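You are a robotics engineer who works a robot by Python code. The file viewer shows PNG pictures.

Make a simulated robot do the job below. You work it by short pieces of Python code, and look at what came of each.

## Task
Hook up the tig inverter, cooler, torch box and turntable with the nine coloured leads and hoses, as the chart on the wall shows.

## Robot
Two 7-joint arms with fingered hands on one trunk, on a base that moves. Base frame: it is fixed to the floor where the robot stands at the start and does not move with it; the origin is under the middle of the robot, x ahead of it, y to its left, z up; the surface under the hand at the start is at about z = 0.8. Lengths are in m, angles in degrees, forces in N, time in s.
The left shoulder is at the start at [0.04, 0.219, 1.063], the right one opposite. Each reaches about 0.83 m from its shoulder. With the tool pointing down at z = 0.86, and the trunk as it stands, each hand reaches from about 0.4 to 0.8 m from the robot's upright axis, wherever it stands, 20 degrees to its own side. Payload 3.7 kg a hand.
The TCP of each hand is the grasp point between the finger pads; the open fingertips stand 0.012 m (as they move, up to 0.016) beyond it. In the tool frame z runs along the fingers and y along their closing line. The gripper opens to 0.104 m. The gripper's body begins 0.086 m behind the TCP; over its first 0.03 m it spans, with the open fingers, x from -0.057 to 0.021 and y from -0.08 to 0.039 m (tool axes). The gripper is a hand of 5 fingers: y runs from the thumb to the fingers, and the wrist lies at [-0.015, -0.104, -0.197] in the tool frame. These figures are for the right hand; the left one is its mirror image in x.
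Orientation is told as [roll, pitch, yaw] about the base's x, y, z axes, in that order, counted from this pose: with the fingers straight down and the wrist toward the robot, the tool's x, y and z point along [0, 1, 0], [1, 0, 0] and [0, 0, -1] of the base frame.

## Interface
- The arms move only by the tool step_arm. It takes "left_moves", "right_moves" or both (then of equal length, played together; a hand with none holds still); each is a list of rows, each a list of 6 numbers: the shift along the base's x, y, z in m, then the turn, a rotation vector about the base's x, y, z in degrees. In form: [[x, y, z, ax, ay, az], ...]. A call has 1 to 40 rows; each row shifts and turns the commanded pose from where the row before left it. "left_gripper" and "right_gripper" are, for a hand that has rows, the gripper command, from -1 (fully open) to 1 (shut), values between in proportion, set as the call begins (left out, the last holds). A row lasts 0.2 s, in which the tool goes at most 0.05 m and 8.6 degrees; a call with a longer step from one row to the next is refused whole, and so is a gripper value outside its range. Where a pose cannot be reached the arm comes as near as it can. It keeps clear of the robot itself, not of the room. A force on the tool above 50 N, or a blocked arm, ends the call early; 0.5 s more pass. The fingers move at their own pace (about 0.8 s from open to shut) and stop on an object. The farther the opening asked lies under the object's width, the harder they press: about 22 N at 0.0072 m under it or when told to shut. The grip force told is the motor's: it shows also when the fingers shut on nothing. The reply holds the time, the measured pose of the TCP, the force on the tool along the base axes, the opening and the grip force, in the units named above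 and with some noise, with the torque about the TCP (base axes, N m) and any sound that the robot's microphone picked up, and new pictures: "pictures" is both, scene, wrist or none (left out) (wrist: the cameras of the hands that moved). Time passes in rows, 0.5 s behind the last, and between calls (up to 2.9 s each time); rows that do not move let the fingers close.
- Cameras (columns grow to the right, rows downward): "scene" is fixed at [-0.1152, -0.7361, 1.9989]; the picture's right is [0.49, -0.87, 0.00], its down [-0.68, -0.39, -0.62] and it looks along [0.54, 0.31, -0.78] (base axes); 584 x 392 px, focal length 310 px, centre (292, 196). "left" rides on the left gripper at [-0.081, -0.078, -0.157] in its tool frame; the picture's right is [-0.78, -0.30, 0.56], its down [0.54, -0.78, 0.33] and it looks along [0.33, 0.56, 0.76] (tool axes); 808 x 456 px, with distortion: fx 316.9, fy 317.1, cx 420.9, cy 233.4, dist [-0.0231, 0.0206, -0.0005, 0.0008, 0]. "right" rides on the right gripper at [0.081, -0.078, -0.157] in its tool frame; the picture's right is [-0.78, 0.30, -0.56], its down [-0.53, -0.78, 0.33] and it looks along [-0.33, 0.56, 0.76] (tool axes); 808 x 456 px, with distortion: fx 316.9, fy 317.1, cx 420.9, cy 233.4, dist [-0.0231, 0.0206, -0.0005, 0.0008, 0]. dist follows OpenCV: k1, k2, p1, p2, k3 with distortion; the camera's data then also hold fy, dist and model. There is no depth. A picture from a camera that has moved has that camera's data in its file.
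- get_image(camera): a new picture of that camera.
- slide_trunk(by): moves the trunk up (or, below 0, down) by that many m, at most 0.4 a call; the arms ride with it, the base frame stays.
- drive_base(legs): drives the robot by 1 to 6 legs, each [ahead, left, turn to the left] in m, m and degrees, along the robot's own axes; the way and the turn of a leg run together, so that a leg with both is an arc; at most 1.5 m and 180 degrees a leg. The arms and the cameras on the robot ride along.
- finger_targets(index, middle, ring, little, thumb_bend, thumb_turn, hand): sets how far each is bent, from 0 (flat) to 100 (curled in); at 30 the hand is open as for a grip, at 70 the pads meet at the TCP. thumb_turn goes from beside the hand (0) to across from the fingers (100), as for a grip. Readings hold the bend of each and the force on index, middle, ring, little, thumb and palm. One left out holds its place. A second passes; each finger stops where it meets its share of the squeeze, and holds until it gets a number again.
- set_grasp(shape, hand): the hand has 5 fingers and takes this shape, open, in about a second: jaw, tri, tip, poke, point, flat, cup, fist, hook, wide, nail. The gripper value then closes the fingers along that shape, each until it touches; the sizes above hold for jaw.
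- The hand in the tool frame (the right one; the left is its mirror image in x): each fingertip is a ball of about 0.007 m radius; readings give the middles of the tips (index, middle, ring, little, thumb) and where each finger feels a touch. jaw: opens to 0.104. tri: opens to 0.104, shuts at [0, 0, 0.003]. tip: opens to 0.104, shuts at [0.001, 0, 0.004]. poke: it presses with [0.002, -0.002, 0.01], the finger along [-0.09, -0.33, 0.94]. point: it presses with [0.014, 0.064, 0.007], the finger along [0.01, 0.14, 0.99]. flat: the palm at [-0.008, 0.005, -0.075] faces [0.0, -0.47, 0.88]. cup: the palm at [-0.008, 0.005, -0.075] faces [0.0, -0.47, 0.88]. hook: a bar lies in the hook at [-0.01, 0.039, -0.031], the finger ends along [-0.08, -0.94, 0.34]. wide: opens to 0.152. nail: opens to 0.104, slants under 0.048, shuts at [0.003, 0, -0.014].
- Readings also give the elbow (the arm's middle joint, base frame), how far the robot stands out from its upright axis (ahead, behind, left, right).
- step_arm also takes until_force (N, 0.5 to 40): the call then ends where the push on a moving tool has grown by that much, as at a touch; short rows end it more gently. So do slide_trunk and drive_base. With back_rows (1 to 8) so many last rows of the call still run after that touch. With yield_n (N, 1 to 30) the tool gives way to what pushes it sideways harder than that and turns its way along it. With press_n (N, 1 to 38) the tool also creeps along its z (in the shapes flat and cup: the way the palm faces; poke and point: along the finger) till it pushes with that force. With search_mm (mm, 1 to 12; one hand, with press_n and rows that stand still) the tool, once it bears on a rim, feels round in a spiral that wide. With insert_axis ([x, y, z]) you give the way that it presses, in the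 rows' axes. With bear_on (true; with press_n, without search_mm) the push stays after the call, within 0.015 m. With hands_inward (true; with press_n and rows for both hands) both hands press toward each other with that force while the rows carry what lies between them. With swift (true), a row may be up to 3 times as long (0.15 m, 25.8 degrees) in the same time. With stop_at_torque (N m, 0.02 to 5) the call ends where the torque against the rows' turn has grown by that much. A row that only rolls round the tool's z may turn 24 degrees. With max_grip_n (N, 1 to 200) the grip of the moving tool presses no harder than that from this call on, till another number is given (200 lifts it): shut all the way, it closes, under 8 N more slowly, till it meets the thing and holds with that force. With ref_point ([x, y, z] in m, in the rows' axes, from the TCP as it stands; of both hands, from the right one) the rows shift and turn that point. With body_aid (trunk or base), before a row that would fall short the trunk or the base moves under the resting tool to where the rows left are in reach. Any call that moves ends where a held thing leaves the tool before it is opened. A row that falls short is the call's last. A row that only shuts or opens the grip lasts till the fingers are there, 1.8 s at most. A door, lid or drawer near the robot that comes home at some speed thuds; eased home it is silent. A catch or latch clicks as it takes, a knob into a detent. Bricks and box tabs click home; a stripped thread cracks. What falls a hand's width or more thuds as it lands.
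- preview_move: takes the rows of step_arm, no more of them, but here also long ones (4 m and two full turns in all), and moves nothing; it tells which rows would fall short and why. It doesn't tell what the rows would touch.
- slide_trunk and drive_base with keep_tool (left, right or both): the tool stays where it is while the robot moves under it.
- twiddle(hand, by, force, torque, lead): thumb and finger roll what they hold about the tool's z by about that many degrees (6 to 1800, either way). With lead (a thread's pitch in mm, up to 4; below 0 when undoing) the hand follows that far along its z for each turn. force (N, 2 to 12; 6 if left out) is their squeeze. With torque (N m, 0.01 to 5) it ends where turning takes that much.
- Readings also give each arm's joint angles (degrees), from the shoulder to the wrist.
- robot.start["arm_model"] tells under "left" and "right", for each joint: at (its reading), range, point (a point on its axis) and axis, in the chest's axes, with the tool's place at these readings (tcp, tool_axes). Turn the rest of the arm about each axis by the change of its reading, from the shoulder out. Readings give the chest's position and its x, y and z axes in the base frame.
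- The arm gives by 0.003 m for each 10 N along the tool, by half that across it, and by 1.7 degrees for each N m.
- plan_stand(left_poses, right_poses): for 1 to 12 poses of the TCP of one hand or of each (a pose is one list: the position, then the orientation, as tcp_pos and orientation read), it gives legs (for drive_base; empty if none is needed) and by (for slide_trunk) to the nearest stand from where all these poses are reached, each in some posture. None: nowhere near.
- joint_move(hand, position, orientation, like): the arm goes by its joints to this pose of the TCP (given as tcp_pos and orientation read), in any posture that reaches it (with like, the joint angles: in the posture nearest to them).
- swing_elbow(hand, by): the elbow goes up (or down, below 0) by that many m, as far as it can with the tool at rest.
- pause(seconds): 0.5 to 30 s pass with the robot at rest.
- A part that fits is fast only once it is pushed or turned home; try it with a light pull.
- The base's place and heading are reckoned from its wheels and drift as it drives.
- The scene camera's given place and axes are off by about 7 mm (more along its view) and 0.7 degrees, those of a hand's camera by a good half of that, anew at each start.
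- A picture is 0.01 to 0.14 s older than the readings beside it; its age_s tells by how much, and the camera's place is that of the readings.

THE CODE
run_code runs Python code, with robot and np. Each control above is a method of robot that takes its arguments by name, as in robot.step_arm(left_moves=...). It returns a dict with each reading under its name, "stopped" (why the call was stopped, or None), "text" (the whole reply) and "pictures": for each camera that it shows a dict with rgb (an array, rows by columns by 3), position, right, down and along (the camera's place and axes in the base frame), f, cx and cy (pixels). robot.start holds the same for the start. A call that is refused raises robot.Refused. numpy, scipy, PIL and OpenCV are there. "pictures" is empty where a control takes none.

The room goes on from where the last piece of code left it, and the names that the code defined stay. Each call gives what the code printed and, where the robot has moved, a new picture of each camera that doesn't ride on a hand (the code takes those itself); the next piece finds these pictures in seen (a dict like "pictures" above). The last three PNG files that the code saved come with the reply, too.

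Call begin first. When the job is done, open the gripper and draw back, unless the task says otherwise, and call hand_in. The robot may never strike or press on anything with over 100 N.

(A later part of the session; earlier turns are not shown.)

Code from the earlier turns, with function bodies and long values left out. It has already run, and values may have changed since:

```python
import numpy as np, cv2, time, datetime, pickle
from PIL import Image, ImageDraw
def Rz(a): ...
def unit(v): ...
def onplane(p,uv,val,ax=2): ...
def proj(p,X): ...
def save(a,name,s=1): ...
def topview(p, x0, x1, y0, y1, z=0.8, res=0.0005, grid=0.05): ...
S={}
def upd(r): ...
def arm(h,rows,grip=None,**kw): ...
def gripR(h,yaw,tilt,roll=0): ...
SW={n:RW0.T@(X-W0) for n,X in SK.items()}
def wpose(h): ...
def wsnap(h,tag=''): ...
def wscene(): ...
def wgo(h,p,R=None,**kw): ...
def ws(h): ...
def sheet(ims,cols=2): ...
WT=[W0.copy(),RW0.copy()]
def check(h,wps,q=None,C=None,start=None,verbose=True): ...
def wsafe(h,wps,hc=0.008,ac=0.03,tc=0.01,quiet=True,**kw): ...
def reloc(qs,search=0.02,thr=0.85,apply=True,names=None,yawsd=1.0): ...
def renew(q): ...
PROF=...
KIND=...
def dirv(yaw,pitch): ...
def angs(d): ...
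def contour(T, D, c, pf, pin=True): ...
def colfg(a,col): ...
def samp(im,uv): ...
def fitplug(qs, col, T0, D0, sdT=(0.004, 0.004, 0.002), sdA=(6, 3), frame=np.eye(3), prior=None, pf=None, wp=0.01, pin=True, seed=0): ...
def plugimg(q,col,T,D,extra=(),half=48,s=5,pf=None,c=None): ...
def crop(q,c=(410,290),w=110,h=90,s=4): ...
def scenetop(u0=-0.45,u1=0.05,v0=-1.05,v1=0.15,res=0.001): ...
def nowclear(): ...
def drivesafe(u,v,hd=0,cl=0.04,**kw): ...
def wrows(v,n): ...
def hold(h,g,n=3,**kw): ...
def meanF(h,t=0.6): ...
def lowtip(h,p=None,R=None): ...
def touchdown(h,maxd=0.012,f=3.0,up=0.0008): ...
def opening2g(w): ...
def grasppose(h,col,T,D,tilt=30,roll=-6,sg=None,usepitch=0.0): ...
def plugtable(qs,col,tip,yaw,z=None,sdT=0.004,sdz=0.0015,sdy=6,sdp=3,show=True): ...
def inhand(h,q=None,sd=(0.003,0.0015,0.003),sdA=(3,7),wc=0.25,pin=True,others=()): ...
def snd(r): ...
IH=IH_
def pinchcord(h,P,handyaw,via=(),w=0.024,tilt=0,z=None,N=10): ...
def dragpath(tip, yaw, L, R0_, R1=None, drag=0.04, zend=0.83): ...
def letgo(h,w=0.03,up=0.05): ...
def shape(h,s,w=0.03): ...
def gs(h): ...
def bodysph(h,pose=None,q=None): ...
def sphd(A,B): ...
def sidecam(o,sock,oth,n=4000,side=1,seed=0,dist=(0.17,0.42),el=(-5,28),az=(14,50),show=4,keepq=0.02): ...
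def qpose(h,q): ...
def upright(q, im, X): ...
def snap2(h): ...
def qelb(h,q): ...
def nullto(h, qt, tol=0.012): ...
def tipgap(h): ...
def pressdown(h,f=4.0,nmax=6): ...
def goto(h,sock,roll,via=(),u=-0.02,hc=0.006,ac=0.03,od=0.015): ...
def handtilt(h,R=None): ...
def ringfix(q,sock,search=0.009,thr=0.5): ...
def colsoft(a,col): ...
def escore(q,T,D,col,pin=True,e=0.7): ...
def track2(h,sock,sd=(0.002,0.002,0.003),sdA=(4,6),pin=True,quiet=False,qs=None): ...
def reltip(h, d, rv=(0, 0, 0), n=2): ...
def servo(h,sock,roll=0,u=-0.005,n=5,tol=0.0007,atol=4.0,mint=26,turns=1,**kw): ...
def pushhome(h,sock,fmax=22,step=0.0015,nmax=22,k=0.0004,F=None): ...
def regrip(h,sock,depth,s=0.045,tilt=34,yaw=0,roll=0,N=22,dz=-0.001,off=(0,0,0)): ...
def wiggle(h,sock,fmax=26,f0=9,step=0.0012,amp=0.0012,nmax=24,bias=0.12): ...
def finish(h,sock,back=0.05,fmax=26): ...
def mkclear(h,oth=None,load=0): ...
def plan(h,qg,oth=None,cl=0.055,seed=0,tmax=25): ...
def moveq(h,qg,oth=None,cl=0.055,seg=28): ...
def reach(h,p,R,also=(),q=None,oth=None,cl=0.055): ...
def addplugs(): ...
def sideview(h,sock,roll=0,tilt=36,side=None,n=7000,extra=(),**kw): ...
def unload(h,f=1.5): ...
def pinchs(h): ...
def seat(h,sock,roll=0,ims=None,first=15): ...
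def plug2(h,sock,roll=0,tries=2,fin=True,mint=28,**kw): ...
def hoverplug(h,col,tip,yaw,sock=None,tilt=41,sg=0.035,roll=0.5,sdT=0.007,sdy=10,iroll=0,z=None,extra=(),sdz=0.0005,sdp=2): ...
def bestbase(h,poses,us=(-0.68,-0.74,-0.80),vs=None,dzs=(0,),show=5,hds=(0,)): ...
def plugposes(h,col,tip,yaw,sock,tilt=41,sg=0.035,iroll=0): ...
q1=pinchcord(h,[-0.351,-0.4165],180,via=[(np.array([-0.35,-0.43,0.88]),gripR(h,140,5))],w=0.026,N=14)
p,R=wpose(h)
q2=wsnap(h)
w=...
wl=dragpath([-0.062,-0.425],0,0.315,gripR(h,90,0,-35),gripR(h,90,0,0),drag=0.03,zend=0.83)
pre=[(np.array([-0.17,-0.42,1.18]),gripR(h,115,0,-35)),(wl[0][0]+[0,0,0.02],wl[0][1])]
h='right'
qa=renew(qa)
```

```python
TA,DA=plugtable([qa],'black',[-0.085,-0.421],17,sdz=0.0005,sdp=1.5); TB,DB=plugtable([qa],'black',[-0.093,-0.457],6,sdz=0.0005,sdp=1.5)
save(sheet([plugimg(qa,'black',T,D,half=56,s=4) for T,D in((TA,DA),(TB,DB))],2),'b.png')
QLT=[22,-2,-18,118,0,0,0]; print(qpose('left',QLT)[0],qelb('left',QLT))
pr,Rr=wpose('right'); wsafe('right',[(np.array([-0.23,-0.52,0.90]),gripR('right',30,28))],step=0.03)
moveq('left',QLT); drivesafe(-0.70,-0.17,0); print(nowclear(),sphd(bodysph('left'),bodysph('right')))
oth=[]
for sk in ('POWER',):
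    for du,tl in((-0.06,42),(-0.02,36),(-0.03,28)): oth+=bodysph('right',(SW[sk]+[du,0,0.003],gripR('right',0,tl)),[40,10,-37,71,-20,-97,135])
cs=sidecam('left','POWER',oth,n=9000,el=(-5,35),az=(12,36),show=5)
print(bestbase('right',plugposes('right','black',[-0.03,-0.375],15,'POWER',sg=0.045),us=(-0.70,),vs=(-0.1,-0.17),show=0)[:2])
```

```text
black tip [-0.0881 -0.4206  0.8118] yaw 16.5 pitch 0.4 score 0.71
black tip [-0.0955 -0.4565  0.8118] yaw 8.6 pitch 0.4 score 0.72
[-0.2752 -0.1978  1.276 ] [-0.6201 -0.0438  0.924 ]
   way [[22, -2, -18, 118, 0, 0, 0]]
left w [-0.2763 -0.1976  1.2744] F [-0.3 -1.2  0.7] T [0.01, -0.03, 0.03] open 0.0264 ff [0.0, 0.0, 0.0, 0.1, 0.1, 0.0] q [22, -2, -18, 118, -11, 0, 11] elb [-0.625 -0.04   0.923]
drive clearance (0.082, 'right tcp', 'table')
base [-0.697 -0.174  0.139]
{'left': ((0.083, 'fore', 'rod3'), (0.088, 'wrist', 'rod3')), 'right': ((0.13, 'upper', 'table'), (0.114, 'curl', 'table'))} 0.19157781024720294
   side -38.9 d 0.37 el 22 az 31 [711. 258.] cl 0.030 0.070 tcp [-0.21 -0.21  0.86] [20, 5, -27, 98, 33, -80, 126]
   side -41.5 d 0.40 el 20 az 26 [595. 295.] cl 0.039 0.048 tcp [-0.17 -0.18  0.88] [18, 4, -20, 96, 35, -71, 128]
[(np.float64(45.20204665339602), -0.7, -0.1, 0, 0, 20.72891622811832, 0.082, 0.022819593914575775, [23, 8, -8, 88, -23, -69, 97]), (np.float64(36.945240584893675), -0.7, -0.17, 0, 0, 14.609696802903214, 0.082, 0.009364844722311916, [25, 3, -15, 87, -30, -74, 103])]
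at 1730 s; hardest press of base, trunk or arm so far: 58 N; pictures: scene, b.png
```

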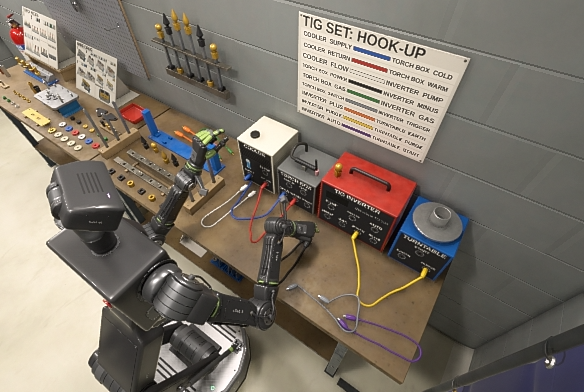

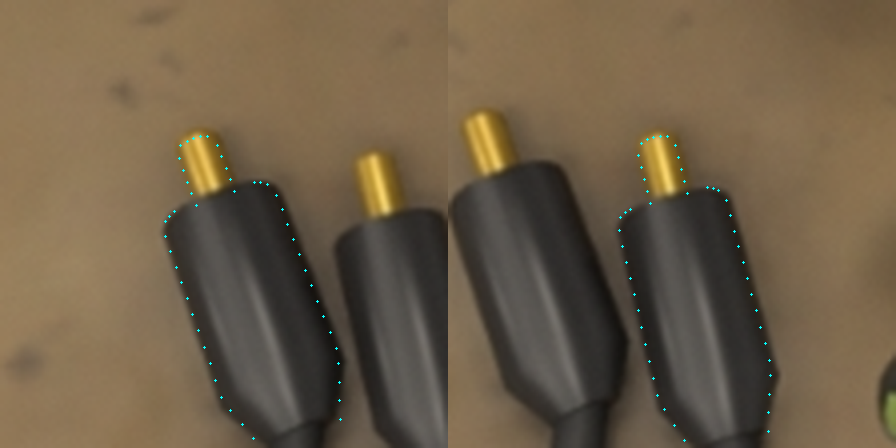

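```python
src='''
def leadpin(h,col,T,D,to,yaw,tilt=28,s=0.007,lift=0.002,N=12,via=()):
    # take a plug by its pin and draw it over the bench; to = where the tip is to end
    pf=PROF[KIND[col]]; hold(h,opening2g(2*pf[1]+0.009),2); G,R=grasppose(h,col,T,D,tilt,0.5,s); G[2]+=max(T[2]-0.0085,0.8045)-lowtip(h,G,R)[[0,2]].min()
    wsafe(h,[(G+[0,0,0.03],R),(G,R)],step=0.008,tc=-1,hc=0.003); qa=wsnap(h); hold(h,1,4,max_grip_n=N); gs(h)
    p,R=wpose(h); o=Rz(-angs(D)[0])@(p-T); w=[(np.r_[x[:2],T[2]+lift]+Rz(x[2])@o,gripR(h,x[2],tilt,0.5 if h=='right' else -0.5)) for x in list(via)+[(to[0],to[1],yaw)]]
    wsafe(h,w,step=0.008,ang=4,tc=-1,hc=0.003); qb=wsnap(h); gs(h)
    hold(h,opening2g(2*pf[1]+0.012),3); p,R=wpose(h); wgo(h,p+[-0.005,0,0.035],R,step=0.012); return [crop(q,s=2) for q in(qa,qb)]
'''
open('lib16.py','a').write(src); exec(src)
PROF['power'][0]=0.0172
h='right'; shape(h,'tip',0.018)
G,R=grasppose(h,'black',TA,DA,28,0.5,0.007); reach(h,G+[0,0.005,0.045],R,also=[(G,R)]); q=wsnap(h); reloc([q]); q=renew(q)
TA,DA=plugtable([q],'black',TA[:2],16.5,sdz=0.0004,sdp=1.5)
ims=leadpin(h,'black',TA,DA,[-0.03,-0.372],12,via=[(-0.065,-0.39,25)])
q=wsnap(h); TA,DA=plugtable([q],'black',[-0.03,-0.372],18,sdT=0.005,sdy=10,sdz=0.0004,sdp=1.5)
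save(sheet(ims+[plugimg(q,'black',TA,DA,half=60,s=3)],3),'a.png'); save(q['rgb'],'b.png')
```

```text
q [29, 13, -24, 87, -16, -87, 101] margin 28 arm 0.101 other 0.179 trunk 0.054
   way [[29, 13, -24, 87, -16, -87, 101]]
right w [-0.0942 -0.4166  0.8599] F [0.5 0.2 0.2] T [0.02, -0.01, 0.01] open 0.0173 ff [0.0, 0.0, 0.0, 0.0, 0.1, 0.1] q [30, 13, -24, 87, -16, -87, 101] elb [-0.491 -0.455  0.951]
reloc n=5 rms 0.09 px  du 1.1 dv 0.1 mm yaw -0.03 dz 1.6 ['IGAS', 'MINUS', 'POWER', 'PUMP', 'TGAS']
black tip [-0.0857 -0.4217  0.8115] yaw 14.1 pitch 0.0 score 0.22
  open 0.0049 motor 5.3 ff [5.6, 0.0, 0.0, 0.0, 5.8, 0.0] tips [[0.8, 8.5, 3.7], [0.1, -10.3, 3.2]] touch [(0, [-0.4, -4.9, -0.6]), (4, [1.2, 5.0, -1.9])]
  open 0.0051 motor 5.7 ff [5.7, 0.1, 0.0, 0.0, 5.8, 0.0] tips [[0.8, 8.5, 3.7], [0.1, -10.3, 3.2]] touch [(0, [0.1, -3.9, 0.0]), (4, [0.7, 5.0, -0.9])]
black tip [-0.0319 -0.3733  0.8114] yaw 12.8 pitch -0.1 score 0.25
at 1748 s; hardest press of base, trunk or arm so far: 58 N; pictures: scene, a.png, b.png
```

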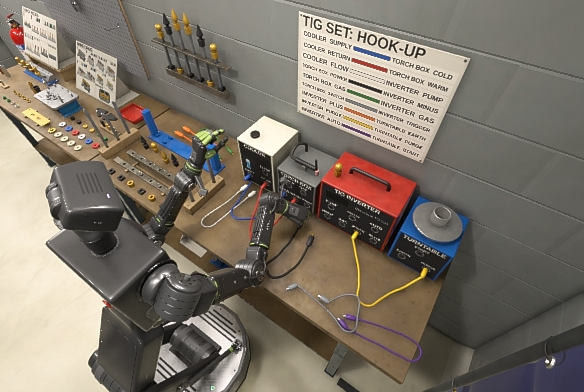

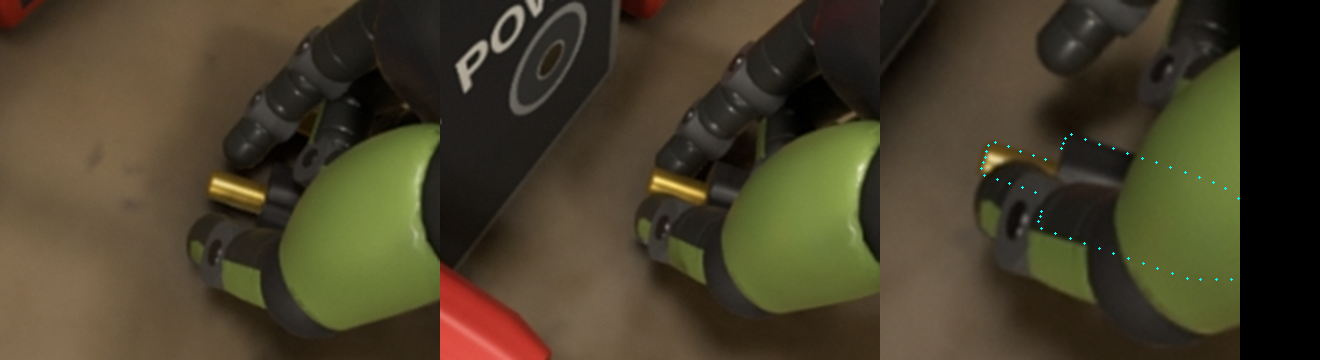

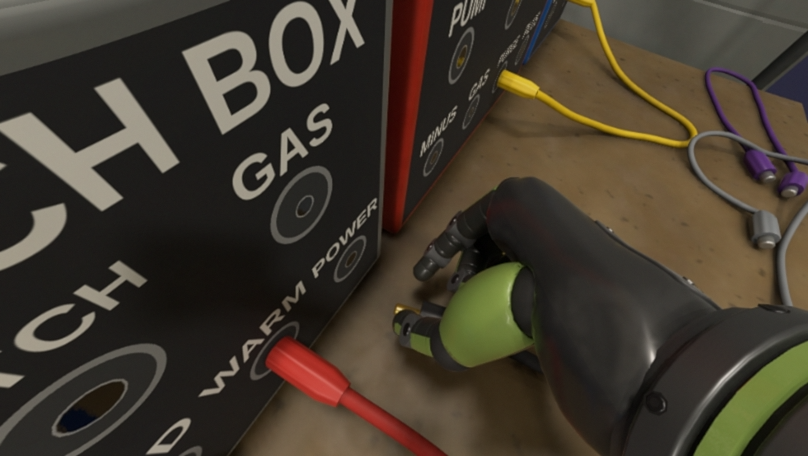

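```python
src='''
def take2(h,col,T,D,tilt=36,roll=0.5,sg=0.030,N=22,lift=0.012,wo=0.012,ontable=True,refit=False,views=(),press=None,smin=0.3):
    pf=PROF[KIND[col]]; dia=2*pf[2]; ims=[]; press=press if press is not None else (4.0 if dia<0.018 else 2.0 if dia<0.021 else 0)
    if abs(S[h+'_opening']-(dia+wo))>0.002: hold(h,opening2g(dia+wo),2)
    G,R=grasppose(h,col,T,D,tilt,roll,sg); low=lowtip(h,G,R)[[0,2]].min(); zc=(T-D*sg)[2]
    ground=zc<0.8135 and ontable
    G[2]+=(0.807 if ground else max(zc-0.0075,0.8055))-low
    wsafe(h,[(G+[0,0,0.018],R)],step=0.012,tc=-1,hc=0.003); wsafe(h,[(G,R)],step=0.006,tc=-1,hc=0.003,until_force=4)
    qa=wsnap(h); T1,D1,s=fitplug([qa],col,T,D,sdT=(0.002,0.002,0.0004),sdA=(3,1)); p,R=wpose(h); tp=np.array(S[h+'_fingertips'])[[0,4]]@R.T+p
    n=unit(np.cross([0,0,1],D1)); e=float((T1-tp.mean(0))@n); ds=float((T1-tp.mean(0))@D1)-sg; print('   centring %.1f mm, s off %.1f, fit %.2f'%(e*1e3,ds*1e3,s)); ims.append(plugimg(qa,col,T1,D1,half=48,s=4))
    if s<smin or abs(e)>0.006: save(sheet(ims,3),'a.png'); raise RuntimeError('plug not between the fingers')
    T,D=T1,D1
    arm(h,wrows((n*e+D*[1,1,0]*np.clip(ds,-0.003,0.003))/2,2)+[[0]*6],grip=opening2g(dia+0.005))
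    if ground:
        touchdown(h,0.009,f=2.5,up=0 if press else 0.0005)
        if press: pressdown(h,press)
    hold(h,1,4,max_grip_n=N); gs(h); p,R=wpose(h); IH[h]=dict(col=col,T=R.T@(T-p),D=R.T@D); print('   gap %.1f mm'%(tipgap(h)*1e3),'F',S[h+'_mean force'])
    if tipgap(h)<dia+0.0058: ims.append(plugimg(wsnap(h),col,T,D,half=48,s=4)); print('   POOR PINCH'); return False,ims
    if lift:
        arm(h,wrows([0,0,lift/4],4)+[[0]*6]*2); gs(h)
        q,T2,D2=inhand(h,sdA=(6,9)); ims.append(plugimg(q,col,T2,D2,half=48,s=4))
    return tipgap(h)>dia+0.0058,ims
'''
open('lib16.py','a').write(src); exec(src)
h='right'; hold(h,opening2g(0.035),2)
G,R=grasppose(h,'black',TA,DA,41,0.5,0.046); wsafe(h,[(G+[0,-0.005,0.035],R)],step=0.012,quiet=False)
ex=bodysph(h,(G,R))
sideview(h,'POWER',tilt=37,el=(-5,35),az=(12,36),n=12000,extra=ex)
qa,qb=snap2(h); TA,DA=plugtable([qa],'black',TA[:2],angs(DA)[0],sdz=0.0004,sdp=1.5)
save(sheet([qa['rgb'],qb['rgb']],2),'b.png')
ok,ims=take2(h,'black',TA,DA,tilt=41,sg=0.046); print(ok)
if ok: t=goto(h,'POWER',0,u=-0.018); ims+=[t['im'][:384],t['im'][384:]]
save(sheet(ims,4),'a.png')
```

```text
check right hand (0.041, 'thumb', 'p_WARM') arm (0.102, 'fore', 'table') tip (0.038, 'tcp', 'table') ikerr 0.000 margin 31 q2max 12 [27, 13, -29, 85, -23, -78, 119]
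   side -41.5 d 0.40 el 20 az 26 [595. 295.] cl 0.039 0.048 tcp [-0.17 -0.18  0.88] [18, 4, -20, 96, 35, -72, 128]
   way [[28, 0, -23, 115, -2, -25, 45], [24, 3, -26, 107, 12, -49, 93], [18, 4, -20, 96, 35, -72, 128]]
left w [-0.1729 -0.1851  0.8807] F [-0.1 -0.4  0.2] T [-0.03, 0.01, -0.02] open 0.0264 ff [0.1, 0.0, 0.0, 0.1, 0.0, 0.0] q [22, 13, -30, 96, 41, -65, 138] elb [-0.529  0.111  0.928]
black tip [-0.0336 -0.372   0.8117] yaw 13.5 pitch 0.4 score 0.62
   centring -0.7 mm, s off 0.3, fit 0.57
STOPPED: stopped in row 9 (right hand): the force on the tool changed by as much as was asked; the commanded pose now lies on the row's line, as far along as the tool got
touch True tips low [0.8019 0.8339 0.8021]
  open 0.0170 motor 21.8 ff [20.2, 0.0, 0.0, 0.0, 20.3, 0.0] tips [[3.7, 14.4, 3.9], [0.4, -16.7, 1.9]] touch [(0, [-0.6, -3.3, 0.4]), (4, [-0.4, 4.2, 0.7])]
   gap 31.3 mm F [-0.11, 0.03, 0.1]
  open 0.0170 motor 21.9 ff [20.0, 0.1, 0.1, 0.0, 20.1, 0.1] tips [[3.7, 14.4, 3.9], [1.8, -16.4, 2.1]] touch [(0, [-0.7, -3.6, -0.1]), (4, [-0.4, 4.9, 0.0])]
inhand [ 0.0387 -0.0039  0.0307] tilt 38.8 skew -3.8 moved mm [ 2.9 -2.4 -0.6] score 0.57 gaps [15.4 39.4 15.6] s [45.1 92.3 45.7] | world tip [-0.0339 -0.3683  0.8264] yaw 17.2 pitch 2.3
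True
   end posture [45, -1, -30, 54, -30, -85, 132] err 0.000 margin 22 clear (0.018, 'thumb', 'p_WARM') (0.098, 'fore', 'table') other 0.056
  off mm [-13.8 -10.1  -4.1] yaw -2.7 pitch 2.7 fit 0.59 0.29 moved 10.7 rings 1.00 1.00 (0.7 0.8 mm) tilt 36/39
   end clearance (0.026, 'thumb', 'p_WARM')
at 1772 s; hardest press of base, trunk or arm so far: 58 N; pictures: scene, b.png, a.png
```

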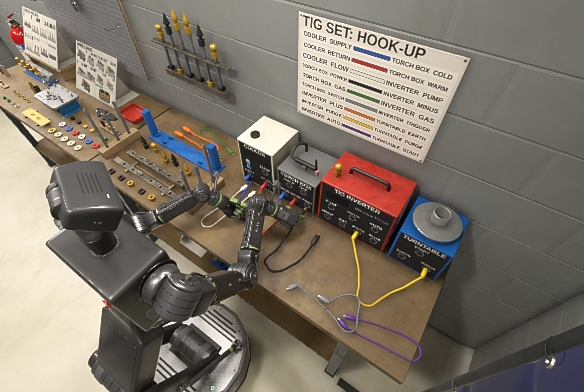

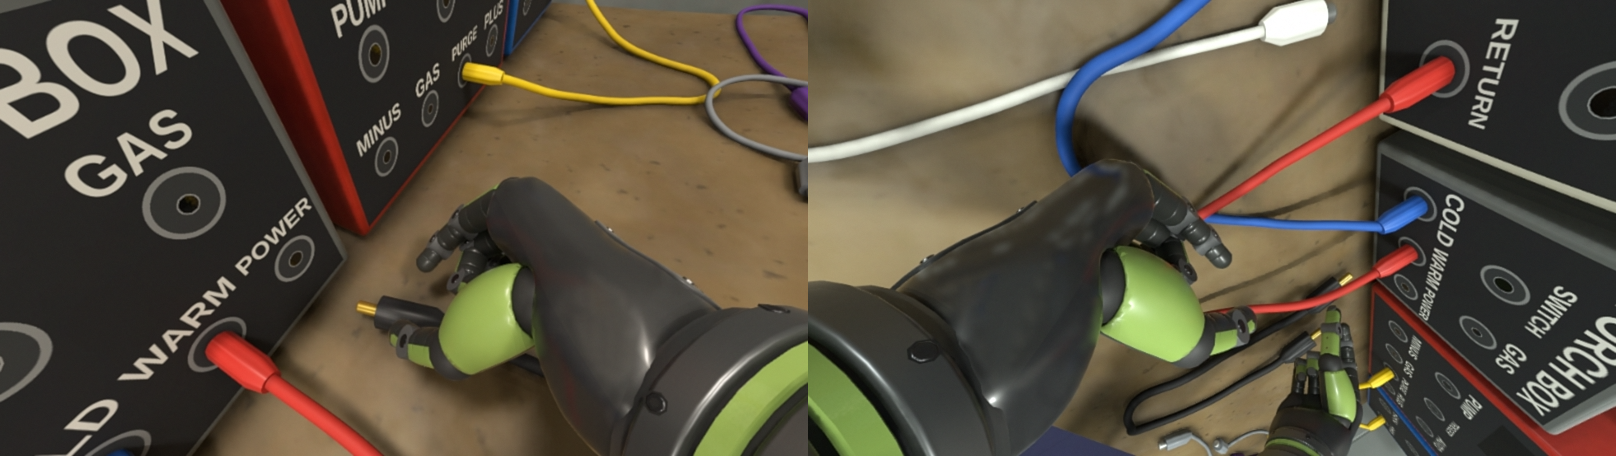

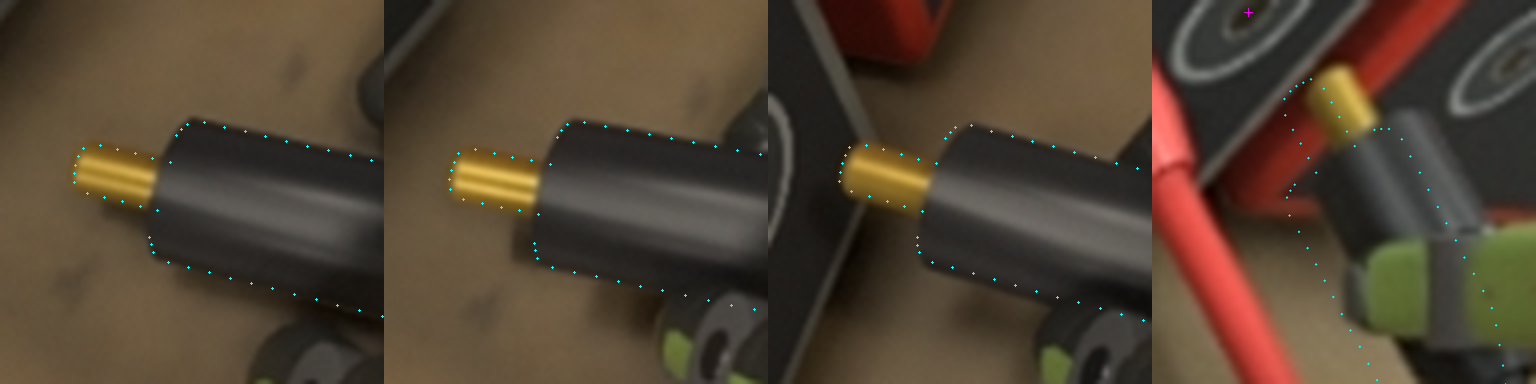

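```python
src='''
_colfg0=globals().get('_colfg0',colfg)
def colfg(a,col):
    if col!='brass': return _colfg0(a,col)
    R,G,B=a[...,0],a[...,1],a[...,2]; s=R+G+B+15; r,g,b=R/s,G/s,B/s
    return np.clip((g-b-0.095)/0.075,0,1)*np.clip((0.24-(r-g))/0.08,0,1)*np.clip((s/3-45)/40,0,1)
_colsoft0=globals().get('_colsoft0',colsoft)
def colsoft(a,col):
    if col!='brass': return _colsoft0(a,col)
    R,G,B=a[...,0],a[...,1],a[...,2]; s=R+G+B+15; r,g,b=R/s,G/s,B/s
    return np.maximum(np.clip((g-b-0.07)/0.06,0,1)*np.clip((0.26-(r-g))/0.08,0,1),np.clip((s/3-140)/40,0,1))
PINW=[1.0]
def pscore(q,F,T,D,pf,e=0.9,pin=True):
    P,N,K=contour(T,D,q['position'],pf,pin); de=e*np.linalg.norm(T.mean(0)-q['position'])/q['f']
    ui=proj(q,(P-N*de).reshape(-1,3)).reshape(P.shape[:2]+(2,)); uo=proj(q,(P+N*de).reshape(-1,3)).reshape(P.shape[:2]+(2,))
    g=np.linalg.norm(samp(F['rgb'],ui)-samp(F['rgb'],uo),axis=-1); g=g/(g+2.5)
    fi=np.where(K==1,samp(F['fg'],ui),samp(F['pin'],ui)); fo=np.where(K==1,samp(F['fg'],uo),samp(F['pin'],uo))
    w=np.where(K==1,1.0,F.get('pinw',1.0)); return ((g*(0.3+fi)+0.8*(fi-fo))*w).mean(1)/w.mean()
def feats(q,col):
    a=q['rgb'].astype(np.float32); g=q.get('gain',1.0); dull=col in('white','grey','black')
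    return dict(rgb=np.sqrt(a*g+8),fg=colfg(a*(1 if dull else g),col),pin=colfg(a,'steel') if KIND[col]=='signal' else colfg(a*g,'brass'),pinw=3.0 if col=='black' else 1.0)
'''
open('lib16.py','a').write(src); exec(src)
t=track2('right','POWER',sd=(0.004,0.004,0.006),sdA=(6,9)); t2=track2('right','POWER'); save(sheet([t['im'],t2['im']],2),'a.png',1.3)
```

```text
off mm [-17.8  -5.7   3. ] yaw -3.9 pitch -0.6 fit 0.89 0.37 moved 9.3 rings 1.00 1.00 (0.7 0.8 mm) tilt 39/39
  off mm [-18.8  -8.2   1.7] yaw -7.1 pitch -0.7 fit 0.83 0.37 moved 3.0 rings 1.00 1.00 (0.7 0.8 mm) tilt 40/39
at 1773 s; hardest press of base, trunk or arm so far: 58 N; pictures: scene, a.png
```

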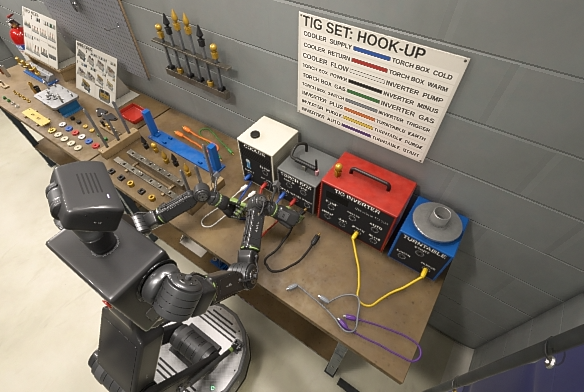

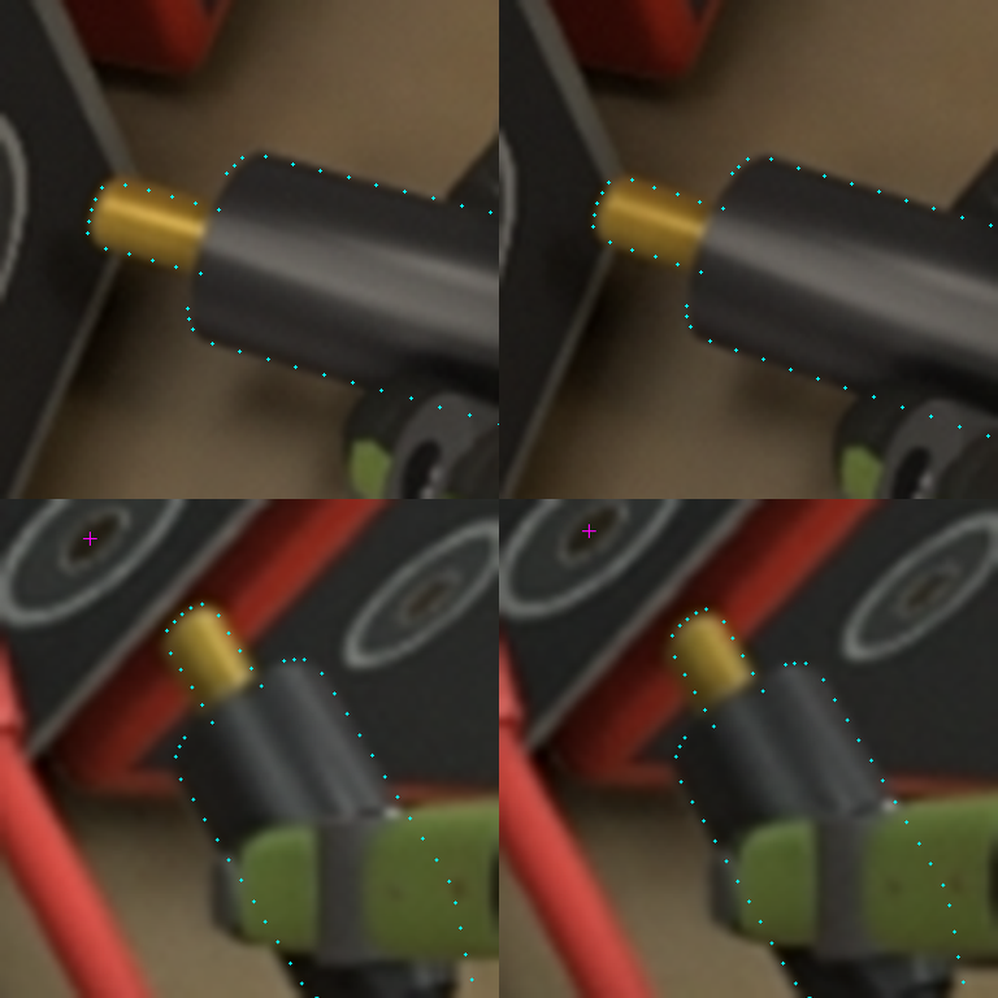

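```python
PROF['power'][0]=0.0168; PROF['power'][1]=0.0044
ok=plug2('right','POWER',0,mint=30); print(ok)
```

```text
off mm [-18.9  -8.1   0.7] yaw -7.5 pitch -2.6 fit 0.85 0.37 moved 1.0 rings 1.00 1.00 (0.6 0.7 mm) tilt 41/39
  off mm [-8.6  4.3 -3.6] yaw 4.4 pitch -1.5 fit 0.89 0.40 moved 4.7 rings 0.97 0.94 (0.5 0.3 mm) tilt 43/41
  off mm [-3.3 -0.1  1.3] yaw 5.1 pitch -0.3 fit 0.84 0.37 moved 2.3 rings 0.90 0.91 (1.4 0.6 mm) tilt 42/41
  off mm [-6.8 -0.4 -1. ] yaw 4.2 pitch -1.5 fit 0.84 0.39 moved 1.4 rings 0.96 0.99 (0.7 0.5 mm) tilt 43/41
  off mm [-5.8 -0.5  0.2] yaw 4.3 pitch -1.7 fit 0.95 0.37 moved 0.7 rings 0.90 0.94 (0.7 0.6 mm) tilt 43/41
  off mm [ 7.9 -0.5 -6.8] yaw 12.2 pitch 6.7 fit 0.59 0.19 moved 4.5 rings 0.92 0.89 (1.0 1.8 mm) tilt 35/41
   poke [(0.6, -0.5), (2.6, -0.6), (4.9, -1.1), (5.3, -2.0), (5.8, -4.3), (6.3, -6.2)] lever -1.4
  off mm [-5.7 -0.8  0.8] yaw 11.6 pitch 13.9 fit 0.79 0.34 moved 6.8 rings 0.91 0.97 (0.9 2.2 mm) tilt 27/41
  off mm [-7.   1.5 -0.2] yaw -1.0 pitch 2.2 fit 0.72 0.28 moved 0.5 rings 1.00 0.99 (0.7 1.9 mm) tilt 29/31
  off mm [-6.8  0.9 -0.8] yaw -4.9 pitch -8.4 fit 0.71 0.33 moved 1.8 rings 1.00 0.93 (0.8 1.9 mm) tilt 40/31
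  off mm [-4.   0.3 -0.9] yaw -5.3 pitch -9.5 fit 0.73 0.34 moved 0.8 rings 0.93 0.90 (0.8 1.8 mm) tilt 41/31
  off mm [-6.2 -0.3 -0.8] yaw -6.6 pitch -10.6 fit 0.77 0.33 moved 1.3 rings 0.96 0.92 (1.0 1.9 mm) tilt 42/31
  off mm [-4.2  0.1  0.6] yaw -5.4 pitch -9.6 fit 0.76 0.34 moved 1.9 rings 0.94 0.90 (0.2 1.7 mm) tilt 41/31
  off mm [  4.8  -5.1 -10.9] yaw -10.0 pitch -10.3 fit 0.58 0.23 moved 6.3 rings 0.89 0.82 (0.7 1.8 mm) tilt 42/31
   poke [(-1.7, -0.6), (0.7, 0.1), (1.1, 0.2), (1.8, -0.6), (3.5, -1.1), (3.4, -2.5), (4.3, -3.8), (4.9, -6.4)] lever -8.0
False
at 1801 s; hardest press of base, trunk or arm so far: 58 N; pictures: scene, a.png
```

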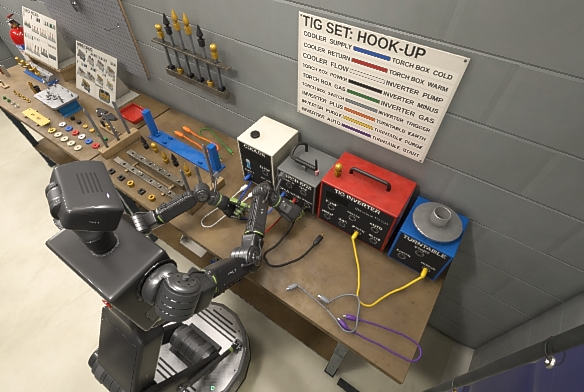

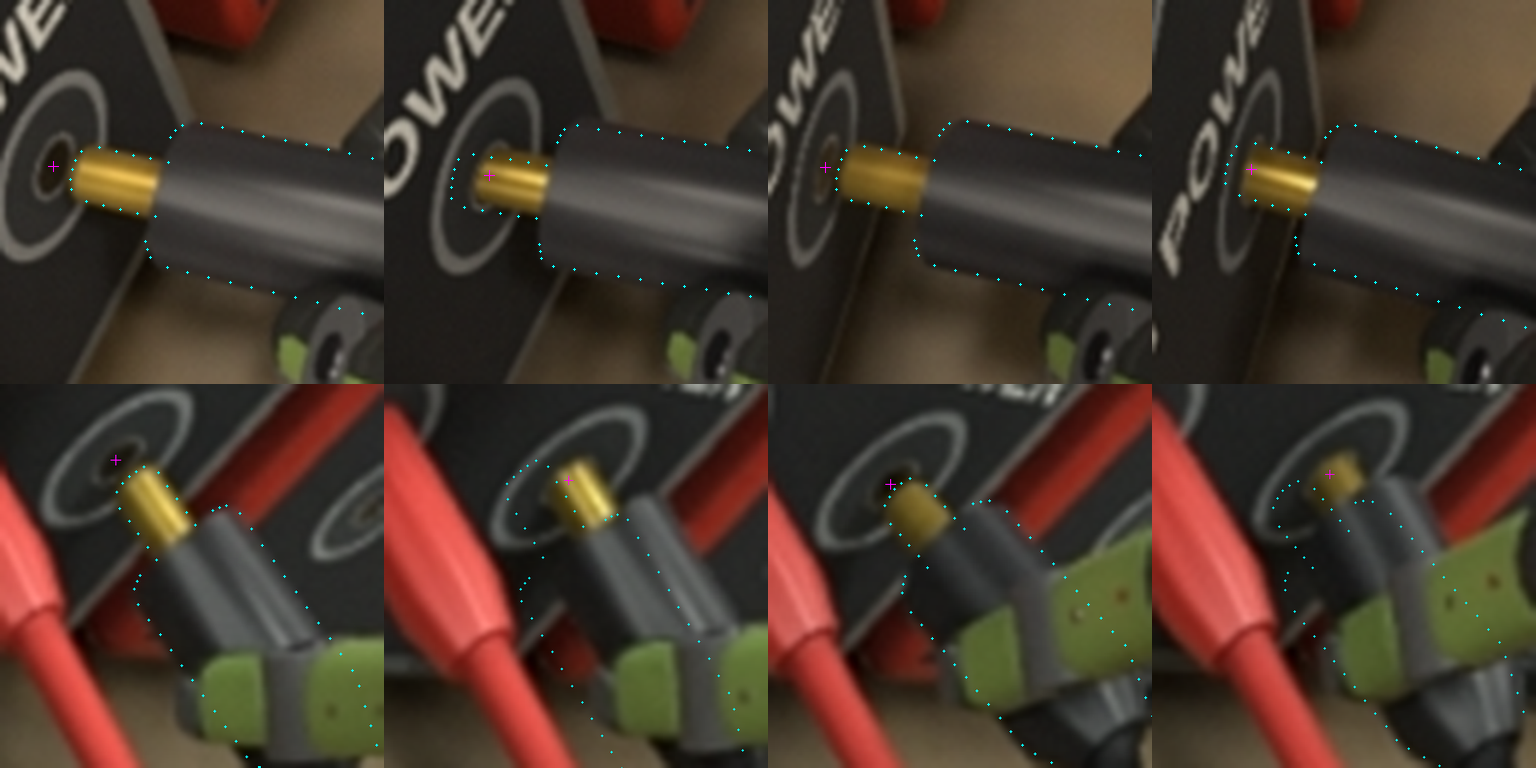

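```python
src='''
_contour0=globals().get('_contour0',contour)
def contour(T,D,c,pf,pin=True):
    # pin: True all of it, False none, a number: what shows with the tip that deep in the hole
    if pin is True or pin is False: return _contour0(T,D,c,pf,pin)
    P,N,K=_contour0(T,D,c,pf,True); s=np.full(len(K),1.0); s[:10]=np.repeat(np.linspace(0.0015,pf[0]-0.003,5),2); s[40:45]=0
    k=s>pin+0.002; return P[:,k],N[:,k],K[k]
def refine(qs,col,T,D,pin=True,sd=0.0012,sa=2.5,seed=0,prior=None):
    pf=PROF[KIND[col]]; rng=np.random.default_rng(seed); sm=pf[0]; M0=T-D*sm; y0,p0=angs(D); sd0=np.r_[[sd]*3,sa,sa]; mu=np.zeros(5); C=np.diag(sd0**2)
    def un(X):
        Dn=dirv(y0+X[:,3],p0+X[:,4]); return M0+X[:,:3]+Dn*sm,Dn
    for it in range(9):
        X=rng.multivariate_normal(mu,C,800 if it<2 else 300); Tn,Dn=un(X)
        s0=np.mean([escore(q,Tn,Dn,col,pin) for q in qs],0); s=s0-0.002*((X/sd0)**2).sum(1)-(0.5*prior(Tn,Dn) if prior else 0)
        i=np.argsort(-s)[:30]; mu=X[i].mean(0); C=np.cov(X[i].T)*1.7+np.diag((sd0*0.02)**2)
    Tn,Dn=un(mu[None]); return Tn[0],Dn[0],float(s0[i].mean())
def track2(h,sock,sd=(0.002,0.002,0.003),sdA=(4,6),pin=True,quiet=False,qs=None):
    qa,qb=qs or snap2(h); I=IH[h]; col=I['col']; p,R=qa['wtcp']; c0=qa['position']; lp=PROF[KIND[col]][0]
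    qa,sa,da=ringfix(qa,sock,0.006); qb,sb,db=ringfix(qb,sock,0.012)
    T0=p+R@I['T']; D0=R@I['D']; held=min(S[h+'_finger forces'][0],S[h+'_finger forces'][4])>2
    tp=qa['tips']; M=p+(qa['position']-c0)+R@((tp[0]+tp[4])/2+[0,0.0003,0.0005]); inside=pin is False
    def prior(T,D):
        c=0
        if held: c=c+0.02*np.minimum((np.linalg.norm(np.cross(T-M,D),axis=1)/0.0015)**2,25)
        if inside: c=c+0.02*np.minimum((np.linalg.norm(np.cross(T-SW[sock],D),axis=1)/0.0009)**2,40)
        return c
    if inside:
        dep=float(np.clip(T0[0],0.002,lp)); pin=dep+0.002
        D0=unit(SW[sock]-M) if held and SW[sock][0]-M[0]>0.015 else np.array([1.,0,0]); T0=SW[sock]+D0*dep; sd=(max(sd[0],0.003),0.001,0.001); sdA=(3,3)
    T,D,s=fitplug([qa,qb],col,T0,D0,sdT=sd,sdA=sdA,wp=0.003,pin=pin,prior=prior)
    T,D,s2=refine([qa,qb],col,T,D,pin,prior=prior)
    I['T']=R.T@(T-p); I['D']=R.T@D; e=T-SW[sock]
    if not quiet: print('  off mm',(e*1e3).round(1),'yaw %.1f pitch %.1f'%angs(D),'fit %.2f %.2f moved %.1f pinch %.1f rings %.2f %.2f (%.1f %.1f mm) tilt %.0f/%.0f'%(s,s2,np.linalg.norm(T-T0)*1e3,np.linalg.norm(np.cross(T-M,D))*1e3,sa,sb,da*1e3,db*1e3,np.degrees(np.arctan2(I['D'][2],abs(I['D'][0]))),handtilt(h)))
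    hb=int(np.clip(0.036*317/np.linalg.norm(T-qb['position'])*1.15,24,48)); sc=384//(2*hb)+1
    ib=np.array(Image.fromarray(upright(qb,plugimg(qb,col,T,D,extra=[SW[sock]],half=hb,s=sc),T)).resize((384,384),Image.LANCZOS))
    return dict(T=T,D=D,e=e,s=s,rings=(sa,sb),im=np.vstack([plugimg(qa,col,T,D,extra=[SW[sock]],half=48,s=4),ib]),qs=(qa,qb))
def poke(h,sock,t,depth=0.008,fmax=7.5):
    # from 5 mm off the hole, in; True where the pin went in
    lp=PROF[KIND[IH[h]['col']]][0]; depth=min(depth,lp-0.004); out=[]; e=t['e']; u0=e[0]; ya,pi=angs(t['D']); p0=wpose(h)[0]
    if np.linalg.norm(e[1:])>0.002: print('   not lined up'); return False,t
    d0=max(0,-0.0025-u0); arm(h,wrows([d0,-0.5*e[1],-0.5*e[2]],1)); cmd=u0+d0; lev=np.zeros(2); need=pinchs(h)*np.sin(np.radians([ya,pi])); F=np.zeros(3); lat=np.zeros(2)
    for k in range(14):
        d=np.zeros(2)
        if cmd>0.0015: d=np.clip(need-lev,-0.0015,0.0015); lev+=d
        if cmd>0.003 and np.abs(d).max()<0.0005: s=F[1:]-[0,-0.3]; d=d+np.clip(0.0004*s*(np.abs(s)>0.6),-0.001,0.001); lat+=d
        du=0.0015 if np.abs(d).max()<0.001 else 0.0008; cmd+=du
        r=arm(h,wrows([du,d[0],d[1]],1)+[[0]*6]*2); snd(r); F=np.array(S[h+'_mean force'])@WT[1]; u=cmd+F[0]*0.00065
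        out.append('%.1f:%.1f'%(cmd*1e3,F[0]))
        if F[0]<-fmax or u>depth: break
    I0=dict(IH[h]); p,R=wpose(h); IH[h]['T']=R.T@(SW[sock]+[max(u,0.002),0,0]-p); t2=track2(h,sock,pin=False); print('   poke',' '.join(out),'lever',(lev*1e3).round(1),'lat',(lat*1e3).round(1))
    if t2['e'][0]>0.002 and u>0.001: return True,t2
    arm(h,wrows([(-0.007-cmd)/3,0,0],3)); IH[h]=I0; return False,t2
'''
open('lib16.py','a').write(src); exec(src)
h='right'; gs(h)
t=track2(h,'POWER',sd=(0.003,0.003,0.005),sdA=(8,12)); t2=track2(h,'POWER'); save(sheet([t['im'],t2['im']],2),'a.png',1.3)
```

```text
open 0.0163 motor 21.5 ff [20.8, 0.1, 0.0, 0.0, 20.7, 0.0] tips [[0.1, 15.7, 4.7], [1.8, -17.3, 2.3]] touch [(0, [-0.2, -4.7, -0.5]), (4, [-1.4, 6.1, -0.1])]
  off mm [-3.1 -1.8 -6.6] yaw -6.0 pitch -8.7 fit 0.60 0.32 moved 5.5 pinch 2.6 rings 0.92 0.91 (1.7 1.7 mm) tilt 40/31
  off mm [-3.  -1.6 -6.5] yaw -5.8 pitch -8.6 fit 0.68 0.33 moved 0.1 pinch 2.5 rings 0.91 0.91 (1.8 1.7 mm) tilt 40/31
at 1802 s; hardest press of base, trunk or arm so far: 58 N; pictures: scene, a.png
```

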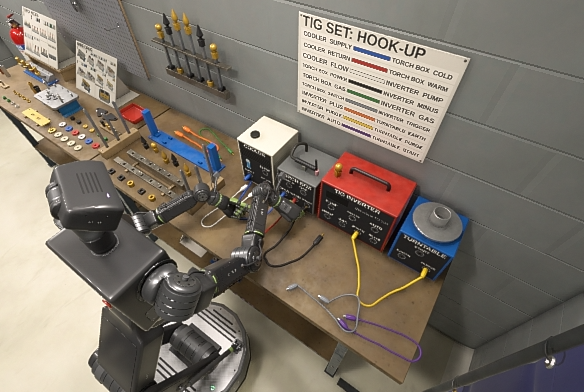

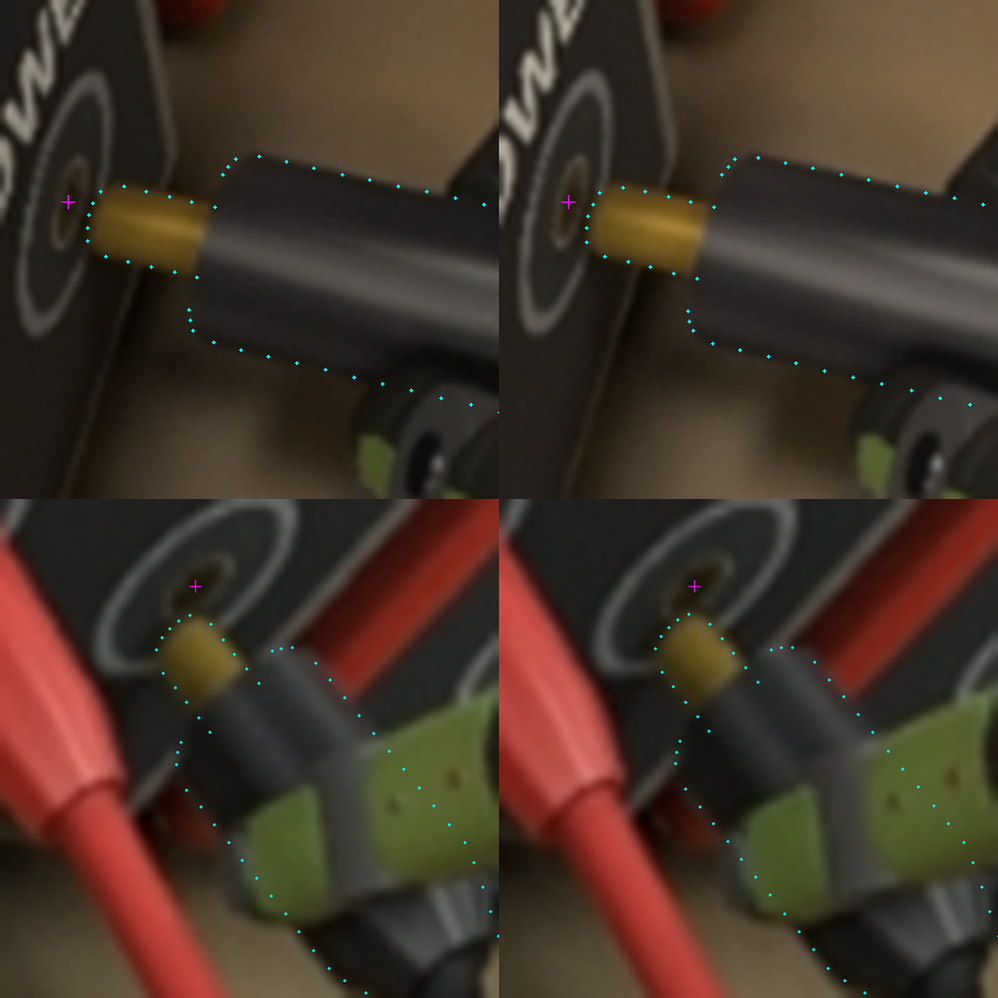

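```python
s_=open('lib16.py').read().replace('+[0,0.0003,0.0005]); inside','+[0,0.0003,0.0015]); inside'); open('lib16.py','w').write(s_)
exec(src.replace('+[0,0.0003,0.0005]); inside','+[0,0.0003,0.0015]); inside'))
ok=plug2('right','POWER',0,mint=30,turns=2,n=6,atol=3); print(ok)
```

```text
off mm [-2.9 -1.3 -6.2] yaw -4.9 pitch -5.6 fit 0.62 0.29 moved 0.4 pinch 1.6 rings 0.91 0.90 (1.7 1.7 mm) tilt 37/31
  off mm [-7.3 -0.1  0.4] yaw -0.6 pitch 0.0 fit 0.78 0.35 moved 1.2 pinch 1.6 rings 0.95 0.98 (0.7 1.9 mm) tilt 37/37
  off mm [-5.2  1.3 -0.7] yaw 1.6 pitch -0.7 fit 0.79 0.34 moved 2.0 pinch 1.6 rings 1.00 0.91 (1.0 1.9 mm) tilt 38/37
  off mm [-6.2  0.7 -0.8] yaw 1.7 pitch -1.2 fit 0.78 0.35 moved 0.5 pinch 1.9 rings 0.93 0.96 (1.2 1.9 mm) tilt 38/37
  off mm [-5.  -0.2  0.3] yaw 1.2 pitch 0.0 fit 0.78 0.33 moved 1.4 pinch 1.9 rings 0.95 0.91 (0.6 1.9 mm) tilt 37/37
  off mm [11.9  0.7  0.6] yaw 2.4 pitch 2.8 fit 0.41 0.17 moved 4.5 pinch 1.3 rings 0.78 0.75 (1.2 1.8 mm) tilt 34/37
   poke -1.0:-0.4 0.5:0.0 2.0:-0.1 3.5:-0.9 5.0:-2.7 6.5:-4.0 8.0:-5.7 9.5:-4.6 11.0:-4.3 lever [1. 0.] lat [ 0.  -0.3]
push 12.8:[-5, 0, -1] 13.3:[-6, 0, -1] 13.8:[-8, 0, 0] 14.2:[-10, 0, 0] 16.2:[-11, 0, -1] 16.6:[-12, 0, -1] 16.9:[-14, -1, 0] 18.5:[-12, -1, -1]heard: snap lat mm [ 0.5 -0.5]
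pull (u mm, N) [(18.3, -6.5), (18.1, -4.9), (17.8, -1.3), (18.6, 0.9), (18.1, 5.0)]
DONE 7 POWER
True
at 1833 s; hardest press of base, trunk or arm so far: 58 N; pictures: scene, a.png
```

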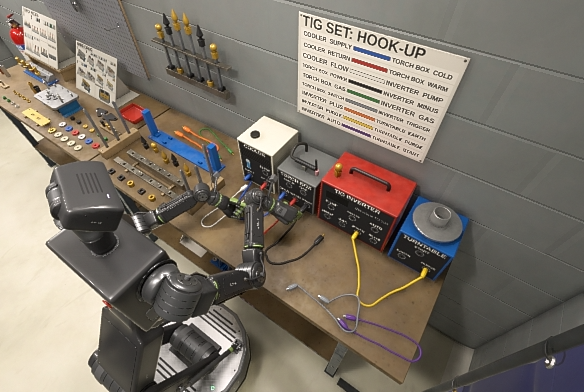

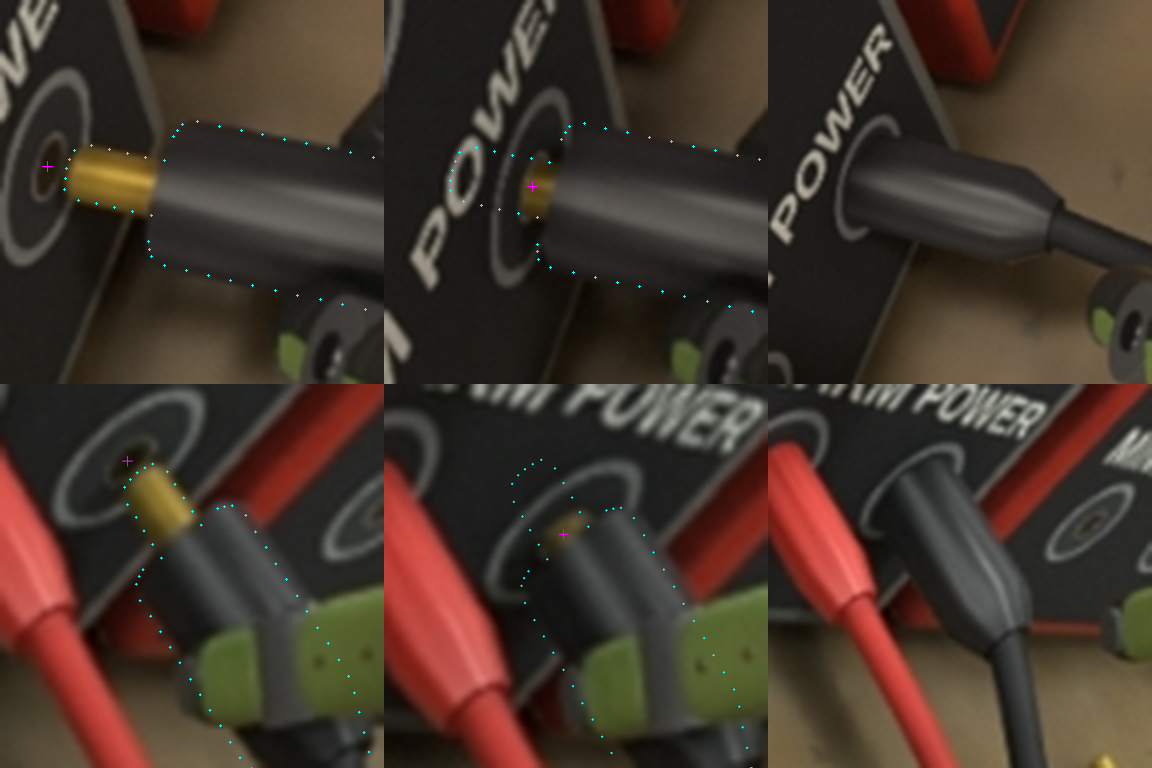

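```python
h='right'; sc=wscene(); print(onplane(sc,[322,237],0.811),onplane(sc,[315,244],0.811))
p,R=wpose(h); wsafe(h,[(p+[-0.02,-0.03,0.02],R),(np.array([-0.13,-0.52,0.88]),gripR(h,5,35))],step=0.025,quiet=False)
q=wsnap(h); reloc([q]); q=renew(q); save(topview(q,-0.25,0.0,-0.60,-0.36,z=0.811,res=0.0004),'a.png')
```

```text
[-0.0762 -0.5105  0.811 ] [-0.1237 -0.5036  0.811 ]
check right hand (0.086, 'curl', 'table') arm (0.114, 'upper', 'table') tip (0.046, 'tcp', 'p_POWER') ikerr 0.000 margin 9 q2max 30 [25, 31, -25, 98, -8, -89, 117]
reloc n=6 rms 0.08 px  du 0.7 dv 0.4 mm yaw 0.00 dz -1.4 ['AUTO', 'IGAS', 'MINUS', 'PLUS', 'PUMP', 'TRIGGER']
at 1836 s; hardest press of base, trunk or arm so far: 58 N; pictures: scene, a.png
```

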